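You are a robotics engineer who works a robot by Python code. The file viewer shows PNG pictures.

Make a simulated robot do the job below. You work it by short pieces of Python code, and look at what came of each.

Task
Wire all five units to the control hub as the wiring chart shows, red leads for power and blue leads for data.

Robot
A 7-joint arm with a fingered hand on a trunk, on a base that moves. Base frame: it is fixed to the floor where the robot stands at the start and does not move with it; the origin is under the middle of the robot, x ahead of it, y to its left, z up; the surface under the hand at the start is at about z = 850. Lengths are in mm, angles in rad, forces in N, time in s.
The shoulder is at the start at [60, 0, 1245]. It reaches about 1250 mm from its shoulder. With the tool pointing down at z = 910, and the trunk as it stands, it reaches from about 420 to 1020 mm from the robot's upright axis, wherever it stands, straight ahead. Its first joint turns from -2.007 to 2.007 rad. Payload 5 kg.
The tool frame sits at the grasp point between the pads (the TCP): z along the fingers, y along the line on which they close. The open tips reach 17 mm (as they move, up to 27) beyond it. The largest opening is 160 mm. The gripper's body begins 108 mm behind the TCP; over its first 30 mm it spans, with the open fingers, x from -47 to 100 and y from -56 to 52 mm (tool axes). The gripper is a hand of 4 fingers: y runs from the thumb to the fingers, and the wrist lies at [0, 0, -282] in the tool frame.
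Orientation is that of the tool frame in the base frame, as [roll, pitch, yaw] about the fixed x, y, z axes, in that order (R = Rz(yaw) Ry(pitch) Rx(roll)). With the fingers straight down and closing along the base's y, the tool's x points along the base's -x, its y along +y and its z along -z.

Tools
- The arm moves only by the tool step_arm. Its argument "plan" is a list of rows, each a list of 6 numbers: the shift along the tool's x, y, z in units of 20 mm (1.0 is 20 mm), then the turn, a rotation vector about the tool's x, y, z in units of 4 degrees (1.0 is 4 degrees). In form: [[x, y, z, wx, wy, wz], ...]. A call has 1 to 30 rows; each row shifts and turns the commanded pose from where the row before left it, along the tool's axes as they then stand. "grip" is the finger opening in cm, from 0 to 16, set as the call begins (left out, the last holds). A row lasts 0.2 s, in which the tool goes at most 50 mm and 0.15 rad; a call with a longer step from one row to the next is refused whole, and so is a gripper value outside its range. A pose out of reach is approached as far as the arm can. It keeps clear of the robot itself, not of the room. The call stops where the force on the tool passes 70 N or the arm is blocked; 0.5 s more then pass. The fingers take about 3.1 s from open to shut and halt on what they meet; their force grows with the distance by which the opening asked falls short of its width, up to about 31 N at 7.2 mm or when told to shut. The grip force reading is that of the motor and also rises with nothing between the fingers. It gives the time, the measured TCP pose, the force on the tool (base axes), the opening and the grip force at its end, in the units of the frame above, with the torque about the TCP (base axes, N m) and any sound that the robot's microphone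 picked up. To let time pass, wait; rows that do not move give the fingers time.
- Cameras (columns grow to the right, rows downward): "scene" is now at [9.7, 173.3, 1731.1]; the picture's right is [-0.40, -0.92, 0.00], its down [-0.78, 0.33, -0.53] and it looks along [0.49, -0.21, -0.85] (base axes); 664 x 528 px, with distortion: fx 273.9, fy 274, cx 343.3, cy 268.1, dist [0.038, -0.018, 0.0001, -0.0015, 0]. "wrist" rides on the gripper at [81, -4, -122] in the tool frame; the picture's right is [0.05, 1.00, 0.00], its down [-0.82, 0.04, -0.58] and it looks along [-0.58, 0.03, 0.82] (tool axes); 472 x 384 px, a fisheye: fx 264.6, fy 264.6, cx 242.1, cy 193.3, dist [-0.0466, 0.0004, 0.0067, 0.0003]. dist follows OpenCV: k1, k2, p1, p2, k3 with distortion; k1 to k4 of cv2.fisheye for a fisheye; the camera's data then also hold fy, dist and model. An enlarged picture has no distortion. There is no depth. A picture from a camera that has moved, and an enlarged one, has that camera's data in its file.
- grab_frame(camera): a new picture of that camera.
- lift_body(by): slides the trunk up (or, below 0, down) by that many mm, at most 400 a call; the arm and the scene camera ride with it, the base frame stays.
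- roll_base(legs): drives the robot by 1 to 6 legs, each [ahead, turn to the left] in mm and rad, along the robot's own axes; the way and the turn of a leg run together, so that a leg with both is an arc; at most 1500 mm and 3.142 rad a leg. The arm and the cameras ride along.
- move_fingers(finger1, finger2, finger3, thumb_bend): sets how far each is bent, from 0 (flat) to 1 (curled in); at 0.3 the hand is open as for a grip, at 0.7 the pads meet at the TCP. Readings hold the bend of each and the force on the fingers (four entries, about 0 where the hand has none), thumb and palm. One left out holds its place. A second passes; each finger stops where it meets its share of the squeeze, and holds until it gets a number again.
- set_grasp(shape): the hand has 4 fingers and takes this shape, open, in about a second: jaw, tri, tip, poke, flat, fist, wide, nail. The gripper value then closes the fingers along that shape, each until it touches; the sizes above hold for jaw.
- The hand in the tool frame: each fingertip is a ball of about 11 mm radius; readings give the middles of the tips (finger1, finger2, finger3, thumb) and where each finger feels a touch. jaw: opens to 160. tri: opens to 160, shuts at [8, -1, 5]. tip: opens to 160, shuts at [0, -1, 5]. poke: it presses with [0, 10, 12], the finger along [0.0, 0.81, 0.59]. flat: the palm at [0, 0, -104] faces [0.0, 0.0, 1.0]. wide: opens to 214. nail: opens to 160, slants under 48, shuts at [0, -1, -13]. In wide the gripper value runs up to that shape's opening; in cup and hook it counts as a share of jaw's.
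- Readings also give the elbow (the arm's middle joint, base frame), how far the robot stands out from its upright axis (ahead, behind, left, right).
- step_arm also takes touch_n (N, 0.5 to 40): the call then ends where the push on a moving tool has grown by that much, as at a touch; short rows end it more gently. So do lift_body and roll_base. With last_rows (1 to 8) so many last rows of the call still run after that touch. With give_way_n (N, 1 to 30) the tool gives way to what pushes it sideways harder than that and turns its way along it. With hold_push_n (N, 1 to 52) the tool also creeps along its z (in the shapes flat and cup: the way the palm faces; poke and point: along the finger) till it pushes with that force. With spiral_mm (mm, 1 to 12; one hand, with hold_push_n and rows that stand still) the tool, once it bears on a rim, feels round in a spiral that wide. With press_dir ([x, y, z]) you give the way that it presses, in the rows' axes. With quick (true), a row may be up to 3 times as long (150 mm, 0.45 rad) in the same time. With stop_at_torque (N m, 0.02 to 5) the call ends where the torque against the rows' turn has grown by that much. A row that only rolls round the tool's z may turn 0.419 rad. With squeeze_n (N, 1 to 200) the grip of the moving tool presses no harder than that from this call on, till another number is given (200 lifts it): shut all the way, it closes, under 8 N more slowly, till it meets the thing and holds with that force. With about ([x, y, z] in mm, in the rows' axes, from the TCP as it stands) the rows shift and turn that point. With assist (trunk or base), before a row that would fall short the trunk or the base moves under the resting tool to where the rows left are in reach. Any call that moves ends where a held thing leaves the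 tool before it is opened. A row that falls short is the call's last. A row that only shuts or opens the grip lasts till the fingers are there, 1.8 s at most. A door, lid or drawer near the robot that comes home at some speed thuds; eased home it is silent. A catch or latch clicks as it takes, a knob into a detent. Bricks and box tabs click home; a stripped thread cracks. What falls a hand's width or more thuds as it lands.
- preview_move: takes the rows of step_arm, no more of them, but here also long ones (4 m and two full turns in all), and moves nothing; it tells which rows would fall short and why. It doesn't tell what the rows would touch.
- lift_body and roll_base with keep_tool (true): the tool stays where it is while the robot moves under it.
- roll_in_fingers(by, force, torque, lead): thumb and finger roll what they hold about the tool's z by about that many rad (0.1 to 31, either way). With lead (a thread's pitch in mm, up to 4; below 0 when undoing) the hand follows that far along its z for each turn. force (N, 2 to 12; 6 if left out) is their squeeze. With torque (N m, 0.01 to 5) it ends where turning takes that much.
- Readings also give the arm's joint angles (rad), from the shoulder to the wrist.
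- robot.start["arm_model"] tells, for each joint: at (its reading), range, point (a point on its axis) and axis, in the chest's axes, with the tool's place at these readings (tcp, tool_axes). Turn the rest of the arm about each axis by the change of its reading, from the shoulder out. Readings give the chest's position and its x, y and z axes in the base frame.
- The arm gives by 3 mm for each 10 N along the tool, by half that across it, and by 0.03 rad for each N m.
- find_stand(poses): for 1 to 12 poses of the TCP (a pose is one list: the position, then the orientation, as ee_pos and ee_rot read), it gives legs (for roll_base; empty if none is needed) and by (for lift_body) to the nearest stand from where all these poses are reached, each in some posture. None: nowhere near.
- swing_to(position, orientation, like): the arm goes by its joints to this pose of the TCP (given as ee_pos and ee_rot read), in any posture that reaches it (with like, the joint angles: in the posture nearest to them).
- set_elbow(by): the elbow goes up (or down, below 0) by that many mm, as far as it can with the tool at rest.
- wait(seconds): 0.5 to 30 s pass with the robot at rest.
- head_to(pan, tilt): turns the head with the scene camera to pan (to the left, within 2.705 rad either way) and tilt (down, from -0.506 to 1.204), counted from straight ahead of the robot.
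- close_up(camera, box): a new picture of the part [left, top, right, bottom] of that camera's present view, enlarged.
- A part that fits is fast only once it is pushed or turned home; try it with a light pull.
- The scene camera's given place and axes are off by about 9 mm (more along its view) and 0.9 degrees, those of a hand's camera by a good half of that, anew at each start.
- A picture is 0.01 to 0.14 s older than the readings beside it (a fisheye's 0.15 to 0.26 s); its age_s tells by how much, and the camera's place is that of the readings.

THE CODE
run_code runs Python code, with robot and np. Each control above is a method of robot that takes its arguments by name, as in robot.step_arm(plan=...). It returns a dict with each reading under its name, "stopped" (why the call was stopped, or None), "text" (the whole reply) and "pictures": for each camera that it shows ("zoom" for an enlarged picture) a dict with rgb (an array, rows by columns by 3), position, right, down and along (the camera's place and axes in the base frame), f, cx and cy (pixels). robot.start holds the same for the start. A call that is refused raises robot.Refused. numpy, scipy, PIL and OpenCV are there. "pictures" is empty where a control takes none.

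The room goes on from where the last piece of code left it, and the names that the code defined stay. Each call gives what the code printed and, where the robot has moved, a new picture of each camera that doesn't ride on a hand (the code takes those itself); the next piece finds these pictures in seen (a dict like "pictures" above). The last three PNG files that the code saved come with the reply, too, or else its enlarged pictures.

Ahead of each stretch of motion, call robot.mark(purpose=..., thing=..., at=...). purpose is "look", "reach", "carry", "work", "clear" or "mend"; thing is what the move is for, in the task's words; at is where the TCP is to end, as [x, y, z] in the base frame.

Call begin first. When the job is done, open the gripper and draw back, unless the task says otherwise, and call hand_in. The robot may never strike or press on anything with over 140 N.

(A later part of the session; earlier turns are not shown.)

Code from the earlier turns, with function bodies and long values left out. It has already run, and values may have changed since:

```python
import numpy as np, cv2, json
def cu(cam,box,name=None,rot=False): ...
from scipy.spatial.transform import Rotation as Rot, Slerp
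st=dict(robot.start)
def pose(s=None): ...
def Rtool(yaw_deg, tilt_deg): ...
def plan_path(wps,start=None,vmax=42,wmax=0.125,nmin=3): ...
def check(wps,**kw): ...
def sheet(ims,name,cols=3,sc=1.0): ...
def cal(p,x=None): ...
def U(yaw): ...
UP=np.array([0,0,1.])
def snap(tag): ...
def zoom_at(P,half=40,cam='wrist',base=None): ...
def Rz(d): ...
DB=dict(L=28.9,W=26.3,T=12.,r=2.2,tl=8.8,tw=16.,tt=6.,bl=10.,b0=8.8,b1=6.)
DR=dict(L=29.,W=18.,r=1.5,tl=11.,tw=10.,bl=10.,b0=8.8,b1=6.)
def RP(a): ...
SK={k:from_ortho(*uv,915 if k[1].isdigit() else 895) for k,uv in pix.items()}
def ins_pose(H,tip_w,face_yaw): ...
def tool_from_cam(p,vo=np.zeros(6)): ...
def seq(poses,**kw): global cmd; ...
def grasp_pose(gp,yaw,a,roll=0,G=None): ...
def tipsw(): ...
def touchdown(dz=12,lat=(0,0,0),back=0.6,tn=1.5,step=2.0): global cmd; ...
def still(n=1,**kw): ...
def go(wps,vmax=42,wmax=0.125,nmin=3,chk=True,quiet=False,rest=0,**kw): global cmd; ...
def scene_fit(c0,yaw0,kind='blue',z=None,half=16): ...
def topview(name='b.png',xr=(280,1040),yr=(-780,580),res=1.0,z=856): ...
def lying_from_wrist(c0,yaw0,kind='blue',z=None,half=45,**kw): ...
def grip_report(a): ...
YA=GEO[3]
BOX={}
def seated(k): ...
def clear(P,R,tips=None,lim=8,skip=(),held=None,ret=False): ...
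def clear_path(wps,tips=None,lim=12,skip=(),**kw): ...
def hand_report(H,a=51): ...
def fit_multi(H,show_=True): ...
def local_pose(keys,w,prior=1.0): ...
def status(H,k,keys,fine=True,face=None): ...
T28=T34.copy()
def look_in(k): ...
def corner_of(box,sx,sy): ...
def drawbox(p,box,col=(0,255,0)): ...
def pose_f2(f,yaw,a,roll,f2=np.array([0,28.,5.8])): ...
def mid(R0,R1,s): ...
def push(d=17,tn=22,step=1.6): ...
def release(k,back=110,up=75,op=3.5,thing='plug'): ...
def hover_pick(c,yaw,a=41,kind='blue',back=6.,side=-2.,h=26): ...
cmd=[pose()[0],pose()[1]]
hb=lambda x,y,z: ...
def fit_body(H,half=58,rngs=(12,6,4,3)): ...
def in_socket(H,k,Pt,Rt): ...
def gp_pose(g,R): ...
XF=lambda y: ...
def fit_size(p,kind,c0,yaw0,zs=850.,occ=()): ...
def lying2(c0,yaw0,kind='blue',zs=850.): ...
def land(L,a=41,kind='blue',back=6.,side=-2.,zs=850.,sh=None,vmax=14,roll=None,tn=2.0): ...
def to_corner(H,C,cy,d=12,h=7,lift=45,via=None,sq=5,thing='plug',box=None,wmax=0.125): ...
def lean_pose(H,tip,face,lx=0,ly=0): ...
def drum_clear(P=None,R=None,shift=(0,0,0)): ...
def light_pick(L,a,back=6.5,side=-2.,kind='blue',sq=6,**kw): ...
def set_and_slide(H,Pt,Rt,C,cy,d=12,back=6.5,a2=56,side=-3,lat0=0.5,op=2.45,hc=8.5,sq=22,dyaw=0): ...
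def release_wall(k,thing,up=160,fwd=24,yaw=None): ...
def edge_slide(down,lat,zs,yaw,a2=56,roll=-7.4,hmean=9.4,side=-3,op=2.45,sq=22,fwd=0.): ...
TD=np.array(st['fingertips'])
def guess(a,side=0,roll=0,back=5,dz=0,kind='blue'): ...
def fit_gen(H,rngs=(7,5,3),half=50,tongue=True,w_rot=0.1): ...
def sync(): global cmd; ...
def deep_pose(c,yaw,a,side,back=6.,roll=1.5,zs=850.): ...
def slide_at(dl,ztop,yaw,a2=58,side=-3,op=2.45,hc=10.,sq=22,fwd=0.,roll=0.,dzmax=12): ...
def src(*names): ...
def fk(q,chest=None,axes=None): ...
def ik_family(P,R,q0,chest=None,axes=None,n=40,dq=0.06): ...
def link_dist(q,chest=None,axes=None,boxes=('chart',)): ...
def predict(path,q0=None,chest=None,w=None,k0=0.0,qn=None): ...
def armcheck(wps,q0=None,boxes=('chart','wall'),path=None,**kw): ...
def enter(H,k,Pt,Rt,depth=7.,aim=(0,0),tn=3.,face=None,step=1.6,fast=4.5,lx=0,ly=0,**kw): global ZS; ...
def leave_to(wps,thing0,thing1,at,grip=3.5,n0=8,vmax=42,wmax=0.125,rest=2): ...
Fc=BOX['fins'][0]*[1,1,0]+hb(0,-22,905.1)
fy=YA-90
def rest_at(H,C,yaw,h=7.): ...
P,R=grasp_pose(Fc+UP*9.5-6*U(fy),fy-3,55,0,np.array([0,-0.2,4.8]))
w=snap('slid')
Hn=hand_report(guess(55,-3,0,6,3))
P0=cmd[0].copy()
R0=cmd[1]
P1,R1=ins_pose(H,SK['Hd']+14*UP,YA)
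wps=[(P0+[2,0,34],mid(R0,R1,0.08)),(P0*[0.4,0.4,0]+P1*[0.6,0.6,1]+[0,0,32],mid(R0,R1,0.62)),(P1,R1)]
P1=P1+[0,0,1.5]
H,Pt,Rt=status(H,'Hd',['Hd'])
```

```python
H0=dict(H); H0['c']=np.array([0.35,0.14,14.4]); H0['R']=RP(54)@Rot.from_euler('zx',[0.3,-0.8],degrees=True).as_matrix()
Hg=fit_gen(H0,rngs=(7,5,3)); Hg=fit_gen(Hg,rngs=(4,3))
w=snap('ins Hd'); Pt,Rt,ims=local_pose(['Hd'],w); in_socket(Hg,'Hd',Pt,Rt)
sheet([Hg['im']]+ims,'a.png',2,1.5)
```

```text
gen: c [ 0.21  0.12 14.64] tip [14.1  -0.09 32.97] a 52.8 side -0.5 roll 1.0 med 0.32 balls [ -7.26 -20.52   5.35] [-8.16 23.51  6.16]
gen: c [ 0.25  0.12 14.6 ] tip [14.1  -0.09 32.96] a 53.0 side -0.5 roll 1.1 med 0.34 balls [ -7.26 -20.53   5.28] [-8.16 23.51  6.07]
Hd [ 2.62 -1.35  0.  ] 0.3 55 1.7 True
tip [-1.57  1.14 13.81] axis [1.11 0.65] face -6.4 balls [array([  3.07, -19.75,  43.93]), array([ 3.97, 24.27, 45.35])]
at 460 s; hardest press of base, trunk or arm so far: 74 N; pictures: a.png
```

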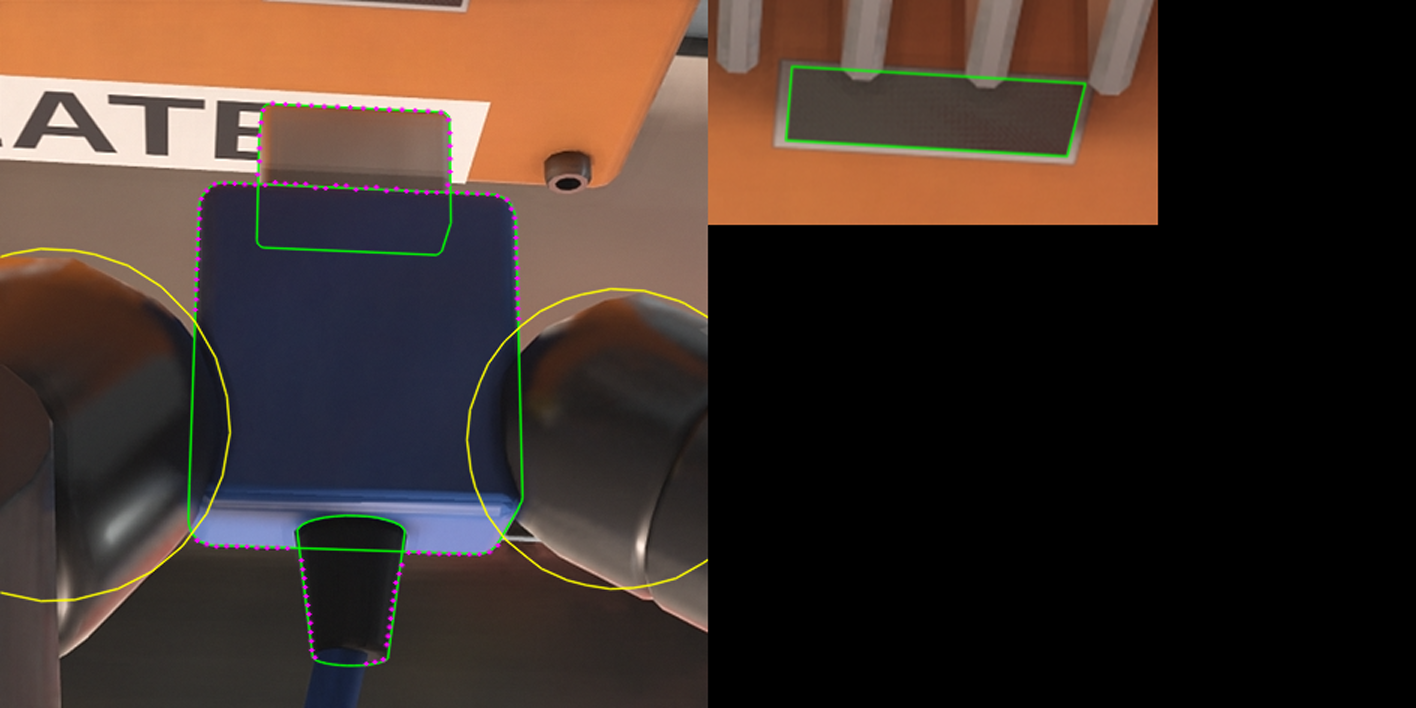

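```python
Pt2,Rt2,ims=local_pose(['Hd','Hp'],w); in_socket(Hg,'Hd',Pt2,Rt2); print(Pt2-pose()[0],Pt-pose()[0])
sheet(ims,'a.png',2,1.5)
```

```text
Hd [ 2.62 -1.36  0.  ] 0.27 55 1.7 True
Hp [ 2.29 -2.1   0.  ] 0.31 55 2.2 True
tip [-1.29  1.18 13.96] axis [1.11 0.62] face -6.4 balls [array([  3.33, -19.69,  44.08]), array([ 4.25, 24.33, 45.48])]
[-0.65  0.99  1.74] [-0.93  0.95  1.6 ]
at 460 s; hardest press of base, trunk or arm so far: 74 N; pictures: a.png
```

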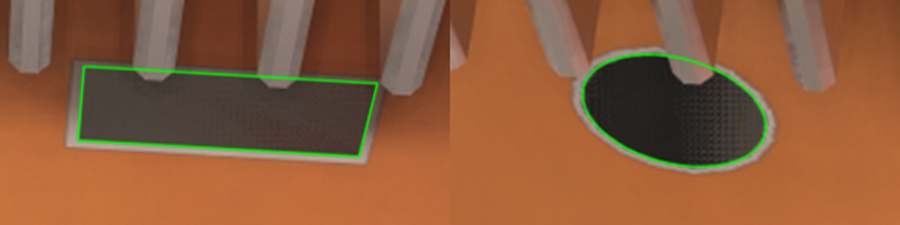

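```python
H=Hg
robot.mark(purpose='work',thing="heater's blue data lead, into the heater's data socket",at=[float(v) for v in ins_pose(H,SK['Hd']-9*UP,YA)[0]])
r=enter(H,'Hd',Pt2,Rt2,aim=(-0.5,0),tn=5.0,face=YA); grip_report(55)
w=snap('entered Hd'); Hn=fit_gen(H,tongue=False,rngs=(5,3)); Pt,Rt=tool_from_cam(w)
sheet([w,Hn['im'],zoom_at(SK['Hd']+3*UP,30,base=cal(w))],'a.png',3)
```

```text
t 462.5 stop stopped in row 9: the force on the tool changed by as much as was asked; the commanded pose now lies on the row's line, as far along as the tool got pos [529.3, -393.0, 917.9] F [0.3, 0.8, -0.5] T [-0.04, 0.03, 0.03] q [0.278, 1.295, -0.456, 1.377, 0.175, 1.117, 0.988]
   bend [0.27, 0.65, 0.27, 0.64] ff [0.1, 10.9, 0.0, 0.1, 11.1, 0.0] tips [-0.2, 19.6, 5.6] [0.4, -23.2, 4.0] err [0. 0. 0.] [0.24 0.03 0.26]
   >> touch: [-, [0.4, 13.1, 5.5], -, [-0.4, -13.3, 3.5]]
   >> joints allow a turn about the tool's z of: [2.443, -4.712]
   >> hardest press of base, trunk or arm so far: 74 N
   >> stops so far: 1
   >> stopped in row 9: the force on the tool changed by as much as was asked; the commanded pose now lies on the row's line, as far along as the tool got
depth about 2.2
contacts/tilt [([0.4, 13.1, 5.5], 3.1), ([-0.4, -13.3, 3.5], -5.8)] forces 10.9 11.1 span 42.8
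gen: c [ 0.41 -0.02 15.26] tip [14.95 -0.58 33.07] a 50.8 side -1.4 roll 2.0 med 0.34 balls [ -8.35 -19.21   6.31] [-8.16 23.62  6.29]
at 463 s; hardest press of base, trunk or arm so far: 74 N; pictures: scene, a.png
```

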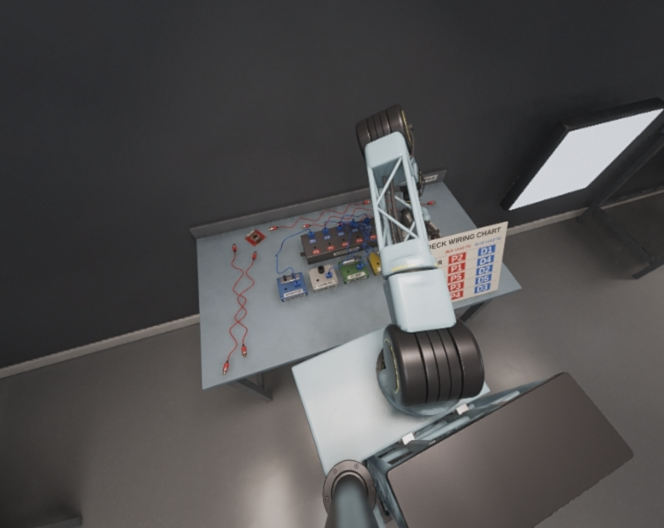

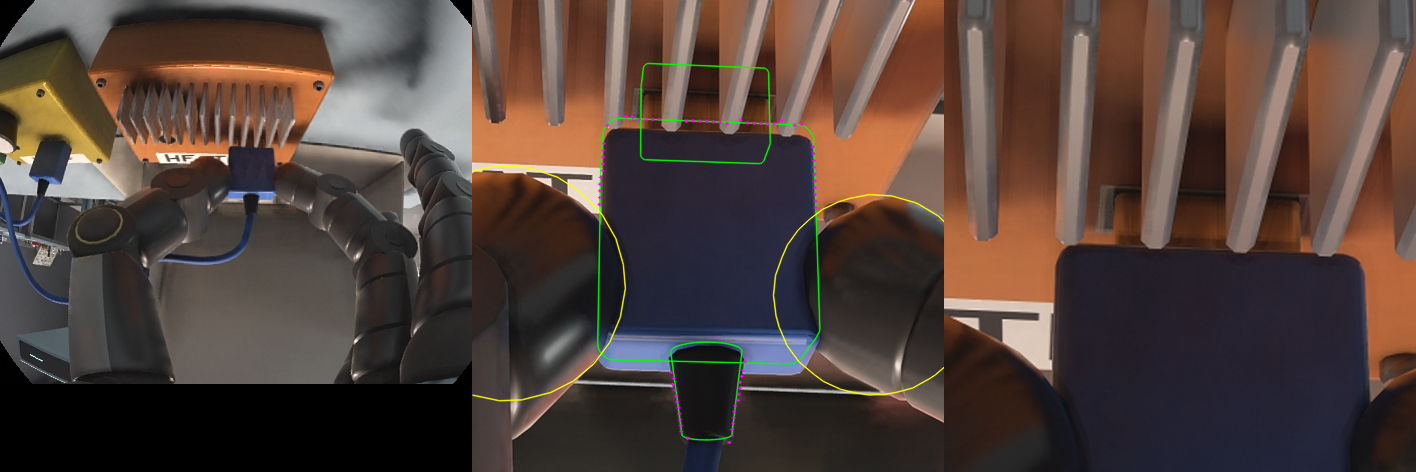

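```python
z0=pose()[0][2]; P0=cmd[0].copy(); R0=cmd[1]
r=seq([(P0-UP*x,R0) for x in np.arange(1.7,18,1.7)],touch_n=23,grip=0,squeeze_n=26); print('went %.1f'%(z0-r['ee_pos'][2])); grip_report(55)
look_in('Hd')
```

```text
t 465.4 stop stopped in row 10: the force on the tool changed by as much as was asked; the commanded pose now lies on the row's line, as far along as the tool got pos [530.3, -392.2, 910.1] F [-1.6, 1.8, 3.9] T [0.02, 0.0, 0.02] q [0.279, 1.309, -0.454, 1.367, 0.176, 1.117, 0.99]
   bend [0.27, 0.66, 0.27, 0.64] ff [0.0, 23.5, 0.0, 0.0, 24.8, 0.0] tips [0.3, 19.7, 5.4] [0.1, -22.8, 3.2] err [0. 0. 0.] [0.33 0.02 0.19]
   >> touch: [-, [0.5, 13.1, 5.1], -, [-0.2, -13.0, 4.3]]
   >> joints allow a turn about the tool's z of: [2.443, -4.712]
   >> heard: snap
   >> hardest press of base, trunk or arm so far: 74 N
   >> stops so far: 1
   >> stopped in row 10: the force on the tool changed by as much as was asked; the commanded pose now lies on the row's line, as far along as the tool got
went 7.8
contacts/tilt [([0.5, 13.1, 5.1], -0.4), ([-0.2, -13.0, 4.3], 3.5)] forces 23.5 24.8 span 42.5
at 465 s; hardest press of base, trunk or arm so far: 74 N; pictures: scene, a.png
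```

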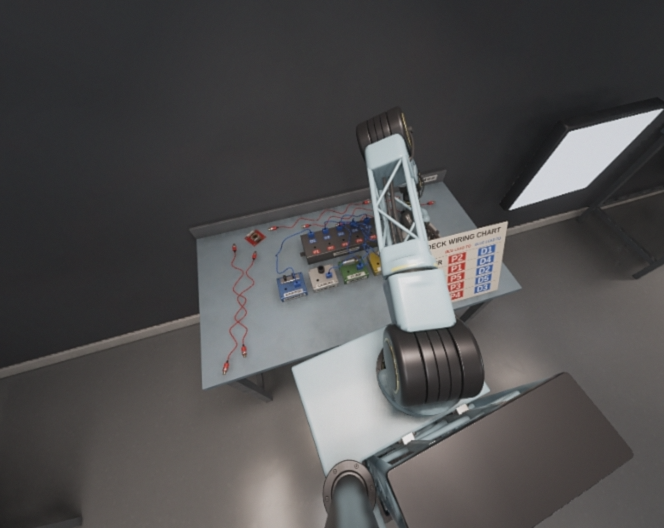

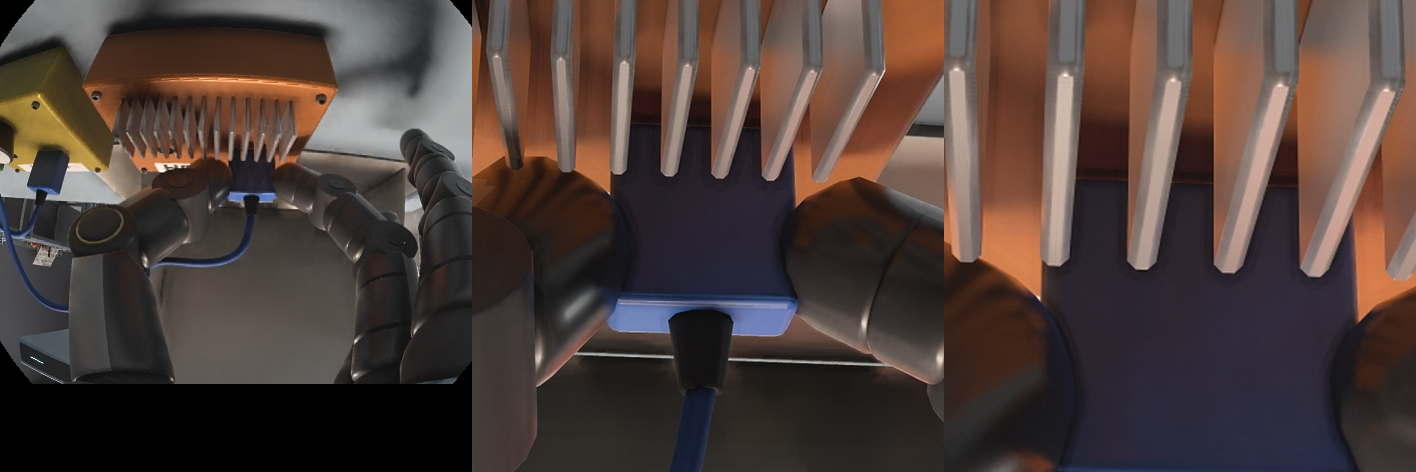

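```python
seated('Hd')
zs=[cu('scene',b) for b in ([215,222,279,273],[212,265,276,316],[208,305,272,356],[205,335,269,386])]
sheet(zs,'a.png',2)
T=topview('b.png',xr=(300,1040),yr=(100,600),res=0.8)
```

```text
at 465 s; hardest press of base, trunk or arm so far: 74 N; pictures: a.png, b.png
```

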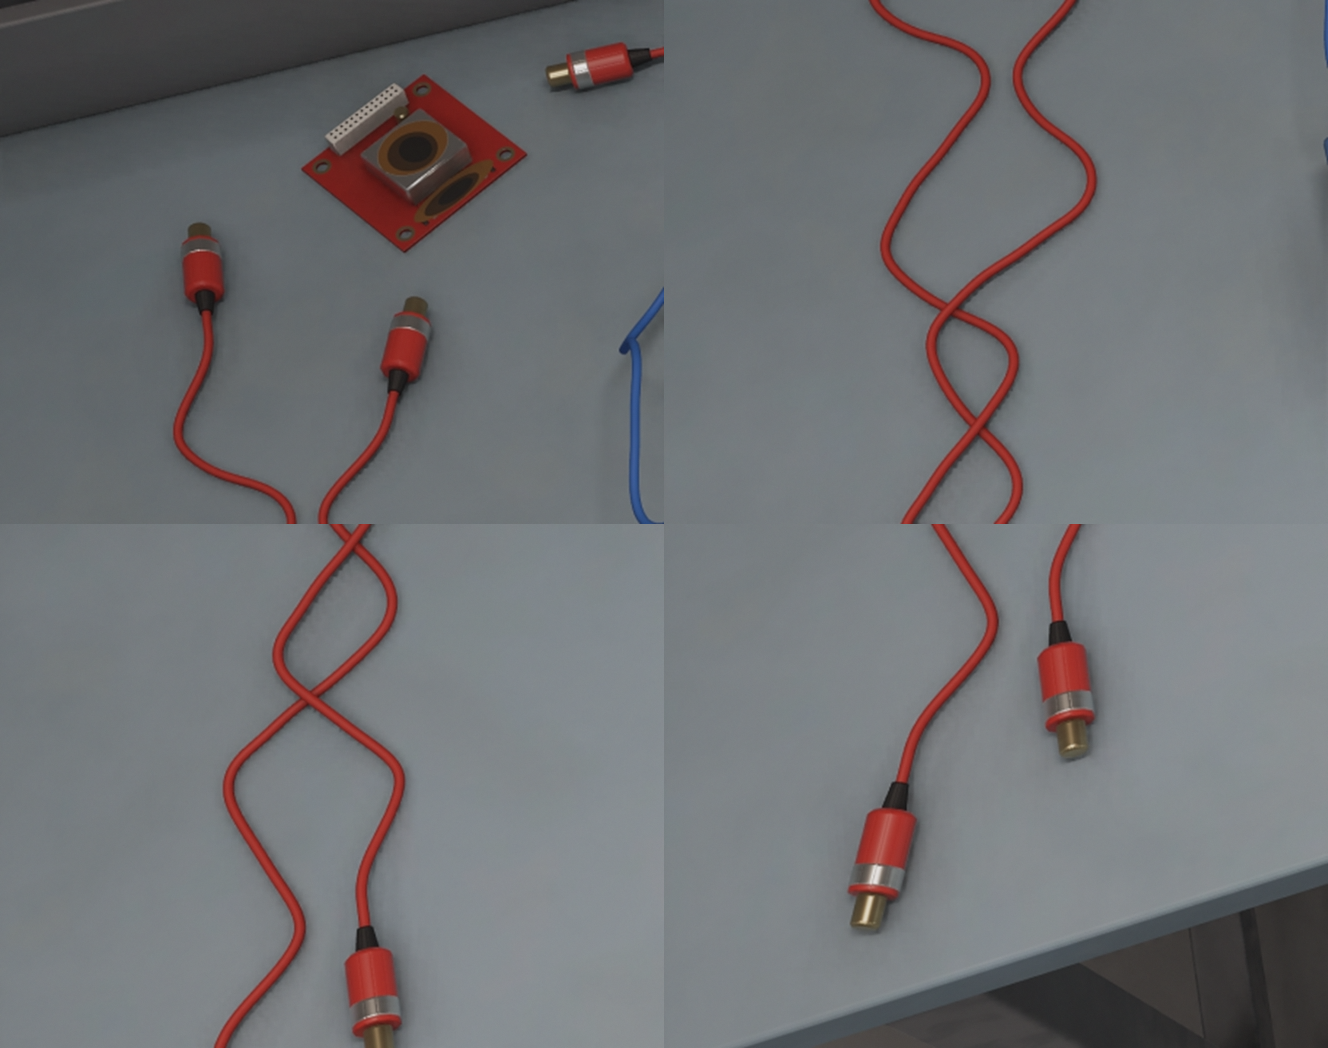

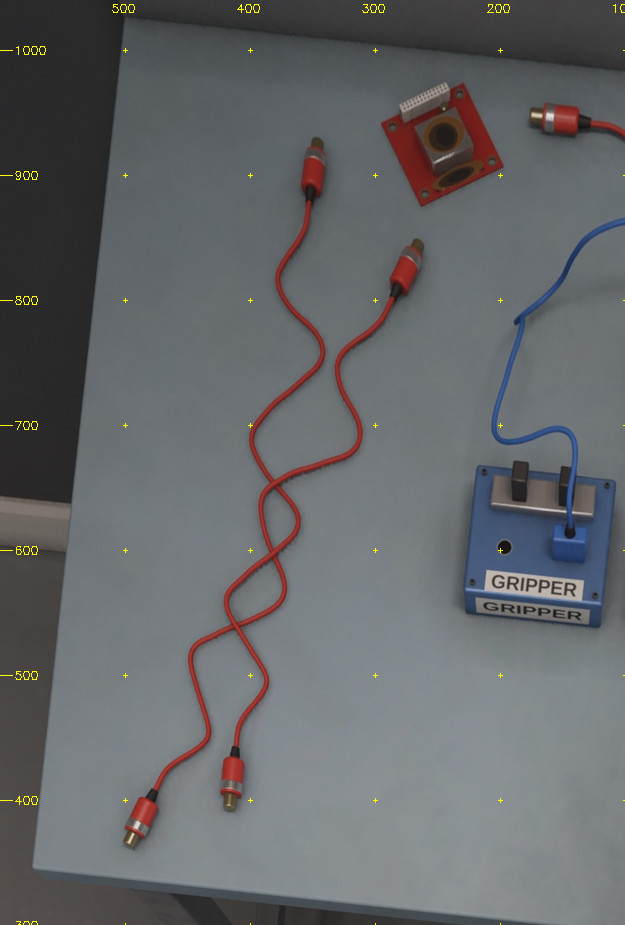

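```python
Lr,zz=scene_fit(np.array([418,412.5,858.4]),174,'red')
def red_pose(c,yaw,a=64,back=6.,side=0.,zs=850.,f3=11.5,off=np.zeros(3),half=19.7,sweep=0.):
    """thumb on the surface, finger side rolled up till the parked third finger clears it"""
    ar=np.radians(a); s,co=np.sin(ar),np.cos(ar); ht=max(12.3,7.7*s+13.6*co); hf=max(10.6,5.7*s+13.5*co)
    h3=f3+30*s-18.6*co                       # height needed on the pinch line's extension at finger 3
    ph=max((h3-ht)/(124+half),(hf-ht)/(2*half)); h0=ht+half*ph
    gp=np.array(c)*[1,1,0]-back*U(yaw)+UP*(zs+h0)
    P,R=grasp_pose(gp,yaw+side,a,-np.degrees(ph),np.array([0,-0.6,4.7]))
    d=h0-DR['W']/2; P=P+U(yaw+90)*d*np.sin(ph)      # keep the plug's axis square below the pinch line
    return P-off*[1,1,0],R,np.degrees(ph),d
T24=np.array([[30,123.3,-13.5],[0,22.5,5.6],[-29.5,124.3,-14.5],[0,-24,4]])
for a in (41,50,55,60,64,68,72):
    P,R,ph,d=red_pose(Lr['c'],Lr['yaw'],a); print(a,round(ph,1),round(d,1),'angle %.1f'%np.degrees(np.arcsin(d/19.7)),clear(P,R,T24,lim=16,skip=('looseRn1',)))
```

```text
red [416.84 413.95 858.37] 174.1 0.64 86
41 0.7 7.2 angle 21.4 {'f2/table': 4.7, 'f3/table': 1.8, 'thumb/table': 3.5}
50 3.1 7.3 angle 21.9 {'f2/table': 5.9, 'f3/table': 1.8, 'thumb/table': 2.6}
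55 4.5 7.3 angle 21.7 {'f2/table': 6.5, 'f3/table': 1.9, 'thumb/table': 1.9}
60 5.9 7.1 angle 21.2 {'f2/table': 6.9, 'f3/table': 1.9, 'thumb/table': 1.1}
64 6.9 6.9 angle 20.5 {'f2/table': 7.2, 'f3/table': 1.9, 'thumb/table': 0.4}
68 8.0 6.7 angle 19.8 {'f2/table': 7.4, 'f3/table': 2.0, 'thumb/table': -0.2, 'palm/table': 11.8}
72 8.8 6.9 angle 20.6 {'f2/table': 8.1, 'f3/table': 2.0, 'thumb/table': -0.3, 'palm/table': 2.5}
at 465 s; hardest press of base, trunk or arm so far: 74 N; pictures: 1303_zoom.png
```

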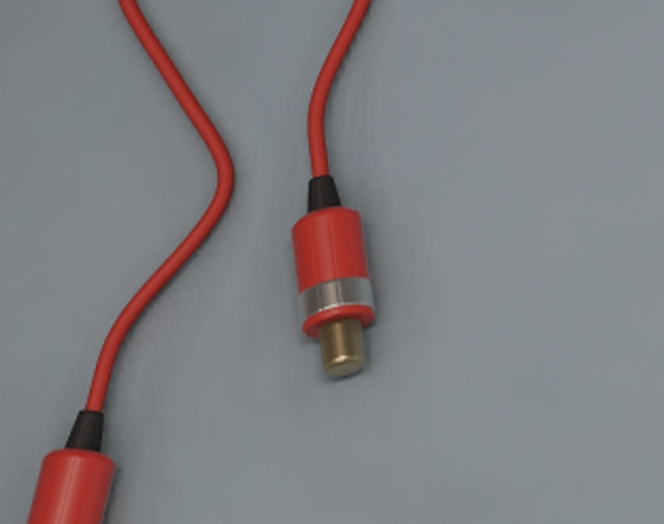

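```python
P0=pose()[0].copy(); R0=cmd[1]
Pg,Rg,ph,d=red_pose(Lr['c'],Lr['yaw'],64); Ph=Pg+26*UP-Rg[:,2]*5
Rm=Rtool(35,-6); Pm=np.array([628,-290,1105.])
wA=[(P0-R0[:,2]*70+UP*8,mid(R0,Rm,0.08)),(Pm,Rm)]
wB=[(np.array([600,20,1120.]),Rtool(100,22)),(np.array([490,330,1030.]),Rtool(160,52)),(Ph+[8,-10,46],mid(Rtool(160,52),Rg,0.9)),(Ph,Rg)]
print(check(wA+wB,vmax=44,wmax=0.135),clear_path(wA+wB,T28,lim=18,vmax=44,wmax=0.135),len(plan_path(wB,start=(Pm,Rm),vmax=44,wmax=0.135))); qq=armcheck(wA+wB,vmax=44,wmax=0.135,boxes=('chart','wall','table','hub'))
Hq=guess(64,0,0,6,6.5,'red')
for psi in (174,160,145,130,110,84):
    P,R=ins_pose(Hq,SK['Gp']-10.7*UP,psi); Tt=T24.copy(); Tt[1,1]=18; Tt[3,1]=-19.5; Td=Tt.copy(); Td[0]=[30,95,4]; Td[2]=[-30,95,4]
    print(psi,clear(P,R,Td,lim=16))
```

```text
every row is in reach {'f2/fins': (13.7, '1/31'), 'thumb/fins': (7.4, '1/31'), 'f2/plugHd': (6.0, '1/31'), 'thumb/plugHd': (4.3, '1/31'), 'thumb/looseRn1': (17.5, '31/31')} 23
arm axis distances {} end q [-0.11  1.58  0.69  1.3  -0.1   1.32 -0.96] elbow [ 552.   80. 1354.]
174 {'f2/unitG': 8.3, 'thumb/unitG': 8.0, 'thumb/plugGd': -3.0}
160 {'f2/unitG': 8.3, 'thumb/unitG': 8.0, 'thumb/plugGd': 5.0}
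145 {'f2/unitG': 8.3, 'thumb/unitG': 8.0, 'f2/plate': 14.6, 'thumb/plugGd': 12.2}
130 {'f2/unitG': 8.3, 'thumb/unitG': 8.0, 'f2/plate': 10.0}
110 {'f2/unitG': 8.3, 'thumb/unitG': 8.0, 'f2/post2': 12.7, 'f2/plate': 5.2}
84 {'f2/unitG': 8.3, 'thumb/unitG': 8.0, 'f2/post2': 1.5, 'f2/plate': 2.1}
at 465 s; hardest press of base, trunk or arm so far: 74 N; pictures: scene
```

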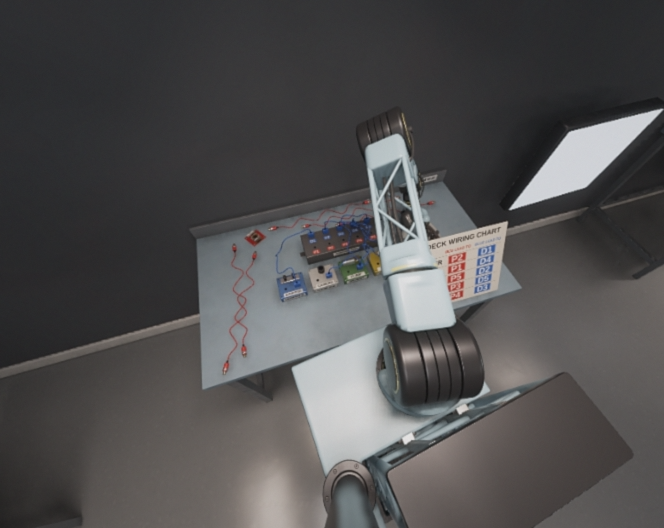

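```python
robot.mark(purpose='clear',thing="heater's blue data lead, seated in the heater",at=[float(v) for v in Pm])
path=[(P0+UP*0.8,R0),(P0+UP*1.2,R0),(P0+UP*1.6,R0)]; path=path+plan_path(wA,start=path[-1],vmax=38)
r=seq(path+[path[-1]],grip=3.5)
w=snap('over hub'); VW=[cal(cu('wrist',b)) for b in ([100,10,260,170],[230,10,390,170],[100,140,260,300],[230,140,390,300])]
sheet([w],'a.png',1,2.0); sheet(VW,'b.png',2)
```

```text
t 469.8 stop None pos [626.7, -290.2, 1103.1] F [-0.1, 0.5, 0.4] T [0.0, 0.01, 0.01] q [0.25, 0.724, -0.239, 1.843, 0.105, 0.646, 0.435]
   bend [0.02, 0.61, 0.01, 0.61] ff [0.0, 0.1, 0.0, 0.1, 0.0, 0.0] tips [-0.2, 28.1, 5.8] [-0.4, -30.1, 4.2] err [-1.3 -0.2 -1.9] [-0.08  0.17  0.41]
   >> joints allow a turn about the tool's z of: [3.316, -4.363]
   >> hardest press of base, trunk or arm so far: 74 N
   >> stops so far: 1
at 470 s; hardest press of base, trunk or arm so far: 74 N; pictures: scene, a.png, b.png
```

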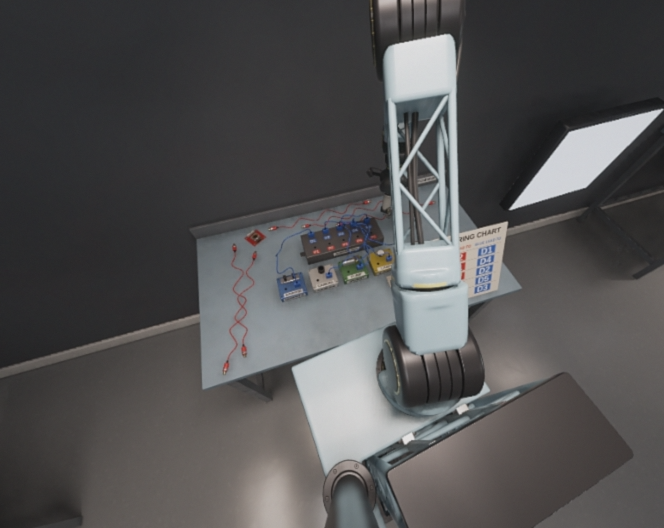

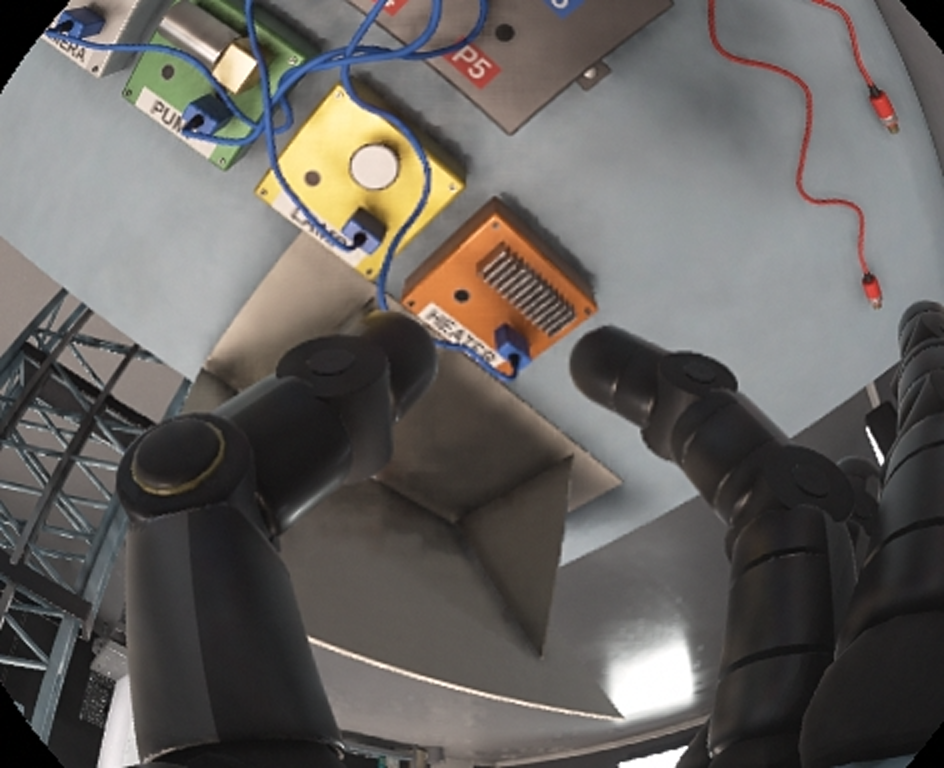

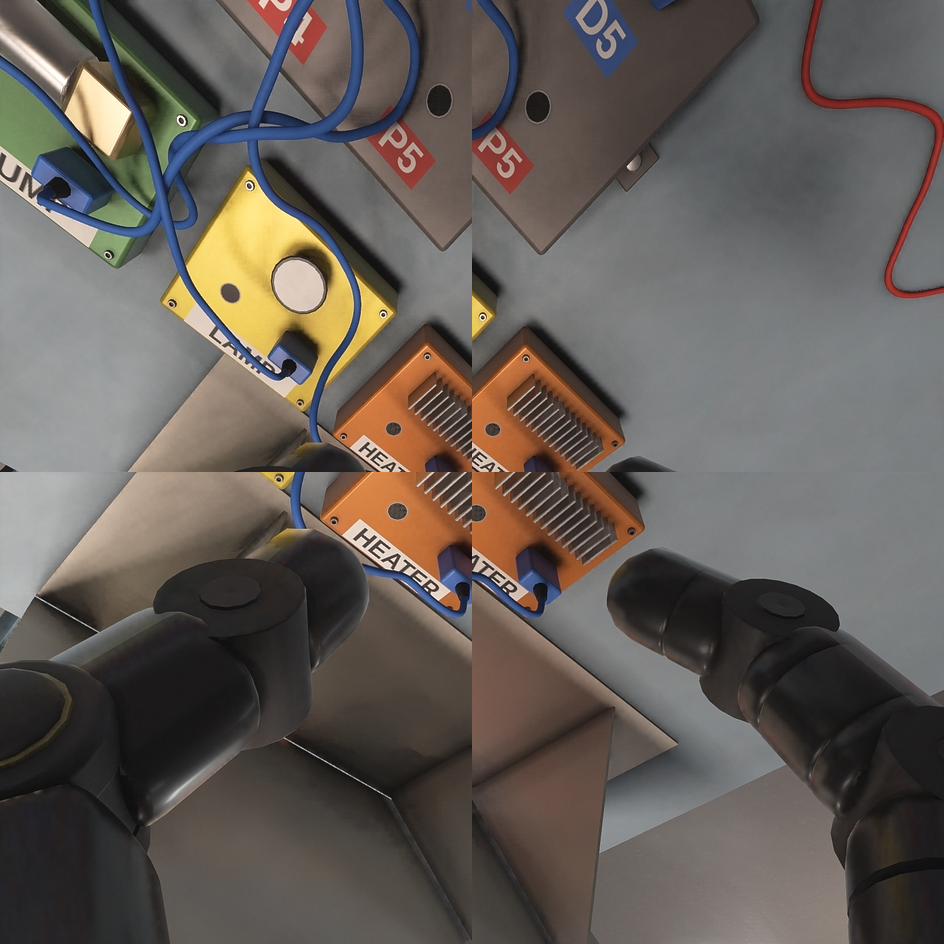

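```python
robot.mark(purpose='reach',thing="red power lead for the gripper, near plug",at=[float(v) for v in Pg])
r=go(wB,vmax=44,wmax=0.135,rest=2,grip=2.6)
L=lying_from_wrist(Lr['c'],Lr['yaw'],'red'); sheet([L['w'],L['im']],'a.png',2)
```

```text
t 475.0 stop None pos [425.2, 411.8, 894.5] F [-0.25, 0.44, -0.69] T [0.0, -0.02, 0.05] q [-0.11, 1.574, 0.681, 1.321, -0.094, 1.304, -0.96]
   bend [0.01, 0.64, 0.01, 0.64] ff [0.1, 0.0, 0.1, 0.0, 0.0, 0.0] tips [0.1, 22.8, 6.7] [-0.2, -25.8, 3.6] err [-6.2   0.11 -1.07] [-0.26  0.07  0.02]
   >> joints allow a turn about the tool's z of: [4.712, -2.443]
   >> hardest press of base, trunk or arm so far: 74 N
   >> stops so far: 1
red [418.2  413.22 858.37] 173.8 rms 1.51 92 cam-cmd [-4.79 -0.16 -2.25] read-cmd [-6.2   0.11 -1.07]
at 475 s; hardest press of base, trunk or arm so far: 74 N; pictures: scene, a.png
```

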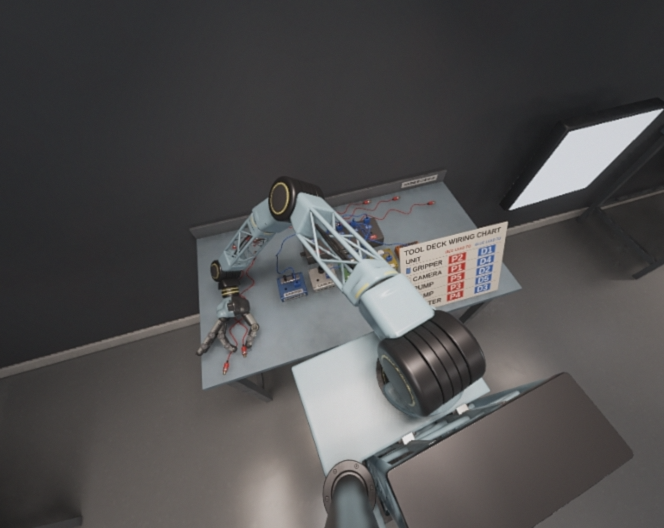

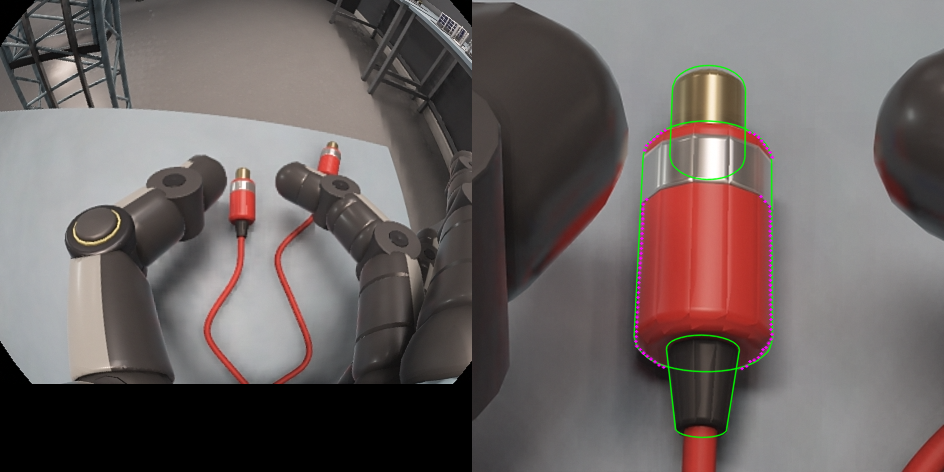

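```python
def rel_fit(L,kind='red'):
    """plug in the tool frame from its size in the picture"""
    Pt,Rt=tool_from_cam(L['w']); Rw=Rz(L['yaw']); R0=Rt.T@Rw; c0=Rt.T@(L['c']-Pt); D=DR if kind=='red' else DB
    return fit_gen(dict(kind=kind,c=c0,R=R0,tip=c0+R0[:,0]*(D['L']/2+D['tl'])),rngs=(7,4,3),half=45)
def red_land(c,yaw,a=64,back=6.,side=0.,zs=850.,vmax=14,tn=1.8,f3=11.5,lat=0.):
    """c: plug centre in the frame of the pose readings"""
    sync(); Pg,Rg,ph,d=red_pose(c,yaw,a,back,side,zs,f3); t=np.array(st['fingertips'])
    Pg=Pg+Rg[:,1]*[1,1,0]*(lat-0.25*((t[1][1]-10.3)+(t[3][1]+12.2))); print('roll %.1f d %.1f'%(ph,d),'clearance',clear(Pg,Rg,skip=('table',)))
    r=seq(plan_path([(Pg+4*UP,Rg)],vmax=vmax,nmin=2))
    if r['stopped']: return None
    r=touchdown(10,back=0.1,step=1.7,tn=tn); dz=pose()[0][2]-Pg[2]; print('height over plan %.1f'%dz,(tipsw()-[0,0,zs])[:,2]); return dz
Hr=rel_fit(L); P,R=pose(); cR=P+R@Hr['c']; ax=R@Hr['R'][:,0]; print(cR,np.degrees(np.arctan2(ax[1],ax[0])),np.degrees(np.arcsin(ax[2])))
sheet([Hr['im']],'a.png',1)
```

```text
gen: c [-28.5   -3.27  24.12] tip [-17.69  -3.14  46.33] a 64.1 side 0.3 roll 8.1 med 0.87 balls [ -3.02 -21.12  36.69] [-6.2  27.13 30.9 ]
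[416.13 413.7  858.18] 173.83947474896738 0.019581175037763503
at 475 s; hardest press of base, trunk or arm so far: 74 N; pictures: a.png
```

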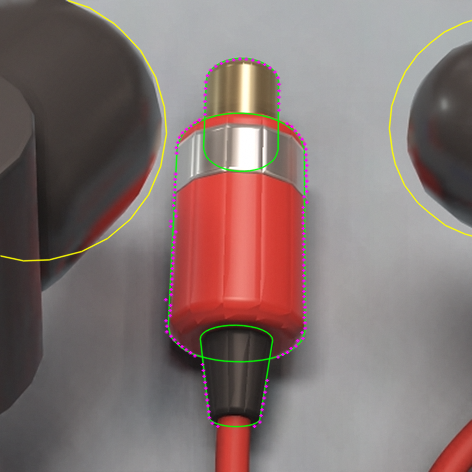

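```python
BOX.pop('looseRn1',None)
dz=red_land(cR,173.8,64,back=6)
w=snap('landed'); Hq=fit_gen(guess(64,0,0,6,7,'red'),rngs=(10,6,3)); sheet([w,Hq['im']],'a.png',2)
```

```text
roll 6.9 d 6.9 clearance {}
t 476.1 stop None pos [428.0, 412.1, 871.1] F [0.4, -0.2, -0.4] T [-0.01, 0.01, 0.01] q [-0.119, 1.614, 0.672, 1.278, -0.101, 1.307, -0.981]
   bend [0.01, 0.64, 0.01, 0.64] ff [0.0, 0.1, 0.0, 0.0, 0.1, 0.1] tips [0.1, 22.8, 6.7] [-0.2, -25.8, 3.6] err [ 1.73 -0.28 -0.29] [ 0.24 -0.15  0.35]
   >> joints allow a turn about the tool's z of: [4.712, -2.269]
   >> hardest press of base, trunk or arm so far: 74 N
   >> stops so far: 1
t 477.7 stop None pos [428.2, 411.0, 868.3] F [-0.5, 0.2, 1.6] T [-0.03, 0.0, 0.0] q [-0.122, 1.618, 0.67, 1.272, -0.103, 1.307, -0.981]
   bend [0.01, 0.64, 0.01, 0.64] ff [0.1, 0.1, 0.0, 0.0, 0.5, 0.0] tips [0.1, 22.8, 6.7] [-0.2, -25.8, 3.6] err [0. 0. 0.] [ 0.2  -0.21  0.17]
   >> touch: [-, -, -, [-6.9, -29.2, 18.9]]
   >> joints allow a turn about the tool's z of: [4.712, -2.269]
   >> a touch in row 3; it went on from row 7
   >> hardest press of base, trunk or arm so far: 74 N
   >> stops so far: 1
height over plan 0.9 [67.9  18.3  14.21 13.33]
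gen: c [-5.08 -0.89 15.16] tip [ 6.09 -0.84 37.19] a 63.1 side 0.1 roll 6.0 med 0.55 balls [ -5.15 -22.7   10.88] [-8.16 25.75  6.95]
at 478 s; hardest press of base, trunk or arm so far: 74 N; pictures: scene, a.png
```

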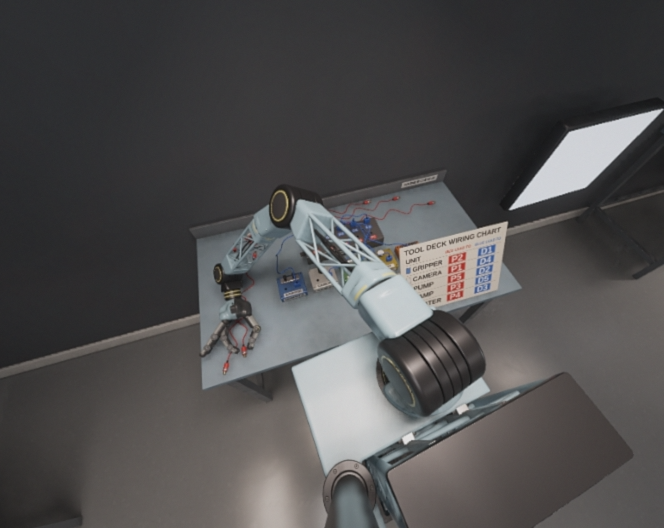

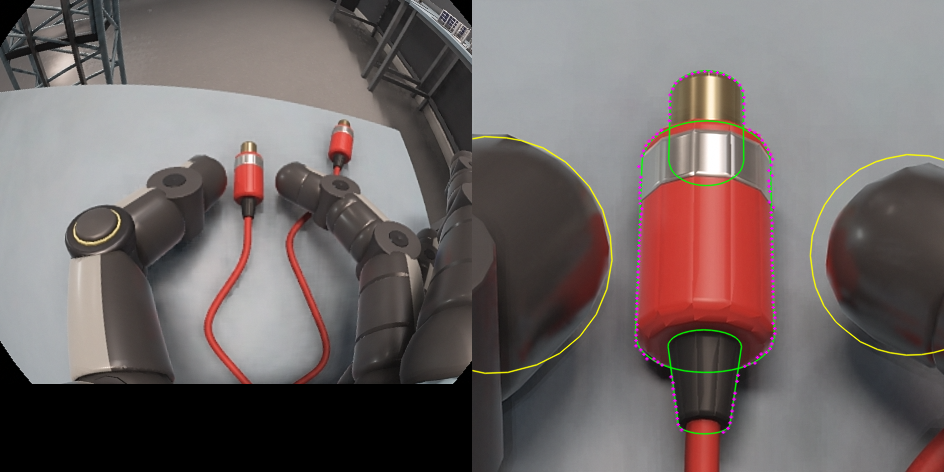

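```python
def red_contacts(H=None):
    t=np.array(st['fingertips']); tc=st.get('touch'); out=[]
    R=RP(64) if H is None else H['R']; ax=R[:,0]; e=t[1]-t[3]; e=e-ax*(e@ax); e/=np.linalg.norm(e); n=np.cross(e,ax); n=n*np.sign(n@R[:,2])
    for i in (1,3):
        if tc is not None and tc[i] is not None and not isinstance(tc[i],str):
            d=np.array(tc[i])-t[i]; out.append((round(float(np.degrees(np.arcsin(-d@n/np.linalg.norm(d)))),1),round(float(np.degrees(np.arcsin(d@ax/np.linalg.norm(d)))),1),round(float(np.linalg.norm(d)),1)))
    print('contact (off-centre deg, axial deg, dist)',out,'forces',st['finger forces'][1],st['finger forces'][4],'span %.1f'%np.linalg.norm(t[1]-t[3]),'opening',st['opening'])
    if H is not None: print('   offset d %.1f back %.1f'%(((t[1]+t[3])/2-H['c'])@n,-((t[1]+t[3])/2-H['c'])@ax))
r=still(1,grip=0,squeeze_n=6); print((tipsw()-[0,0,850])[:,2])
H=fit_gen(Hq,rngs=(8,5,3)); red_contacts(H); sheet([snap('closed'),H['im']],'a.png',2)
```

```text
t 479.2 stop None pos [428.1, 411.1, 868.2] F [0.06, 0.03, 0.11] T [0.0, 0.01, 0.02] q [-0.122, 1.618, 0.672, 1.272, -0.103, 1.307, -0.981]
   bend [0.07, 0.68, 0.07, 0.67] ff [0.0, 2.7, 0.0, 0.1, 2.5, 0.0] tips [0.0, 15.8, 5.0] [0.3, -18.0, 4.1] err [-0.1  0.1 -0.1] [ 0.25 -0.21  0.12]
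   >> touch: [-, [-3.1, 7.0, 7.6], -, [-4.6, -8.1, 5.4]]
   >> joints allow a turn about the tool's z of: [4.712, -2.269]
   >> hardest press of base, trunk or arm so far: 74 N
   >> stops so far: 1
[63.59 18.   10.46 14.41]
gen: c [-1.82 -0.93  9.71] tip [ 7.42  0.2  32.59] a 68.0 side 2.6 roll 9.3 med 0.79 balls [ -2.92 -16.1    6.14] [-5.18 17.29  1.28]
contact (off-centre deg, axial deg, dist) [(24.5, 5.0, 9.7), (25.8, -0.9, 11.1)] forces 2.7 2.5 span 33.8 opening 10.6
   offset d 3.8 back 4.0
at 479 s; hardest press of base, trunk or arm so far: 74 N; pictures: scene, a.png
```

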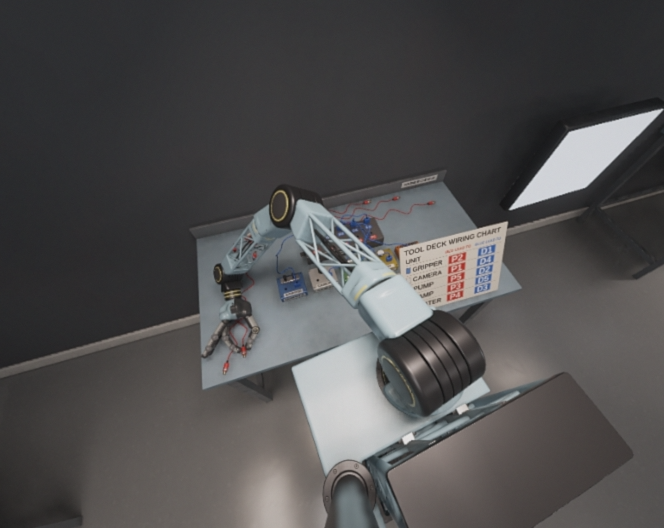

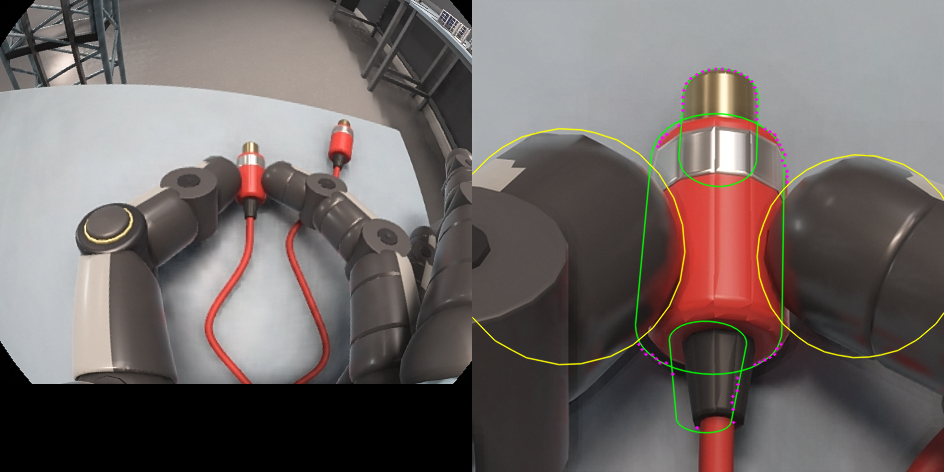

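```python
sync(); P0=cmd[0].copy(); R0=cmd[1]
robot.mark(purpose='carry',thing="red power lead for the gripper, plug for the gripper's power socket",at=[float(v) for v in ins_pose(Hq,SK['Gp']-10.7*UP,145)[0]])
r=seq([(P0+UP*5,R0),(P0+UP*14+[2,-2,0],R0),(P0+UP*22+[5,-6,0],R0),(P0+UP*22+[5,-6,0],R0)]); red_contacts()
w=snap('lifted'); z=cu('wrist',[202,132,302,232]); sheet([w,z],'a.png',2)
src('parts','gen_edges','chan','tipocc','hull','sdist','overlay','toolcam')
```

```text
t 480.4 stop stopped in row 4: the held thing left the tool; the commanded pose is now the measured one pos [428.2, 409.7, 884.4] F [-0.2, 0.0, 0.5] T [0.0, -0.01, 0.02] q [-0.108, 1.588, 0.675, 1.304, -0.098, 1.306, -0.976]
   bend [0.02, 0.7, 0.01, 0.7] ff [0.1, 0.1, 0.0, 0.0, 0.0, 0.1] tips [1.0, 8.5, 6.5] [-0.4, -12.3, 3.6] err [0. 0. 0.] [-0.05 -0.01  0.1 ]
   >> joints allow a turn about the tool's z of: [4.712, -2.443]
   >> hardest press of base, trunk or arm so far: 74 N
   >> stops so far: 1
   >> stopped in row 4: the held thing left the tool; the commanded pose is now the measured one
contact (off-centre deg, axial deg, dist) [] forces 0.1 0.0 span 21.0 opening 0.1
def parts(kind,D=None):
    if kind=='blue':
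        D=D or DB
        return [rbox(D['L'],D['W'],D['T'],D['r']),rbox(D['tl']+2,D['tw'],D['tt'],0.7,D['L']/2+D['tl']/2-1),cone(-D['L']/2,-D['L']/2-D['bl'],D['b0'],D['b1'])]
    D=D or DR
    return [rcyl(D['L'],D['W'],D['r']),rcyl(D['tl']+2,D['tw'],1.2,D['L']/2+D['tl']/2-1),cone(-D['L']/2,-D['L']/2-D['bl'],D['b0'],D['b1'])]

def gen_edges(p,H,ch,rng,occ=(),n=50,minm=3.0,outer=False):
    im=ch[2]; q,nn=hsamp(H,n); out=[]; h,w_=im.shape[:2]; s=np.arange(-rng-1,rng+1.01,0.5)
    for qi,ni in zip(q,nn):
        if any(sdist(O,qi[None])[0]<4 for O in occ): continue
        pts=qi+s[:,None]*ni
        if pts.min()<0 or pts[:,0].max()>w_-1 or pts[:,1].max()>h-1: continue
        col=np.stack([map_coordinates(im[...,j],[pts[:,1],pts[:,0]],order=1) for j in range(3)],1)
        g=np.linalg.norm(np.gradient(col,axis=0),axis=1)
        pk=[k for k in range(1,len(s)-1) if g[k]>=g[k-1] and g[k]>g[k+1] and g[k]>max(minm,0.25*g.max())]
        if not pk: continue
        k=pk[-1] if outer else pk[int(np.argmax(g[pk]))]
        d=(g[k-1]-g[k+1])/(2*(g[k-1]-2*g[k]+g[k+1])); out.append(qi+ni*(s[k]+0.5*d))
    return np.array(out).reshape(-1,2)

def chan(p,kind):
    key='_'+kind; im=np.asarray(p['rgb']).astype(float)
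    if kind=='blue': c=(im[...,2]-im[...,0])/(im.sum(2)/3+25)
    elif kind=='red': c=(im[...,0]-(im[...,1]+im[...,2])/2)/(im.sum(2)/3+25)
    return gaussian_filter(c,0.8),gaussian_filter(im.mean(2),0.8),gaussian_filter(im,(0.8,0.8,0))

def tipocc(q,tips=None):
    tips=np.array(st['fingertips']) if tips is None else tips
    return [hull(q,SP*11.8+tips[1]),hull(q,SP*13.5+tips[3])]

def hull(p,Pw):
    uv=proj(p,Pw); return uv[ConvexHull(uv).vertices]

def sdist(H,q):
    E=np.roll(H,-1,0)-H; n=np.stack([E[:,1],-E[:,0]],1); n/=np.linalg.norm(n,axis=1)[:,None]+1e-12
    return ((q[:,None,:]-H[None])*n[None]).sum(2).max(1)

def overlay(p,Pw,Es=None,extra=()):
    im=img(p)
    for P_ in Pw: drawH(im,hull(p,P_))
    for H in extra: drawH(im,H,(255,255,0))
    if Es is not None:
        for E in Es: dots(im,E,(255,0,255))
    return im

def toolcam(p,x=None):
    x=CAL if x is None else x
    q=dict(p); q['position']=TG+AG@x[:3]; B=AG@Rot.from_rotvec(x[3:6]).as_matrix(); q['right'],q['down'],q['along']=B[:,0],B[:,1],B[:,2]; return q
at 480 s; hardest press of base, trunk or arm so far: 74 N; pictures: scene, a.png
```

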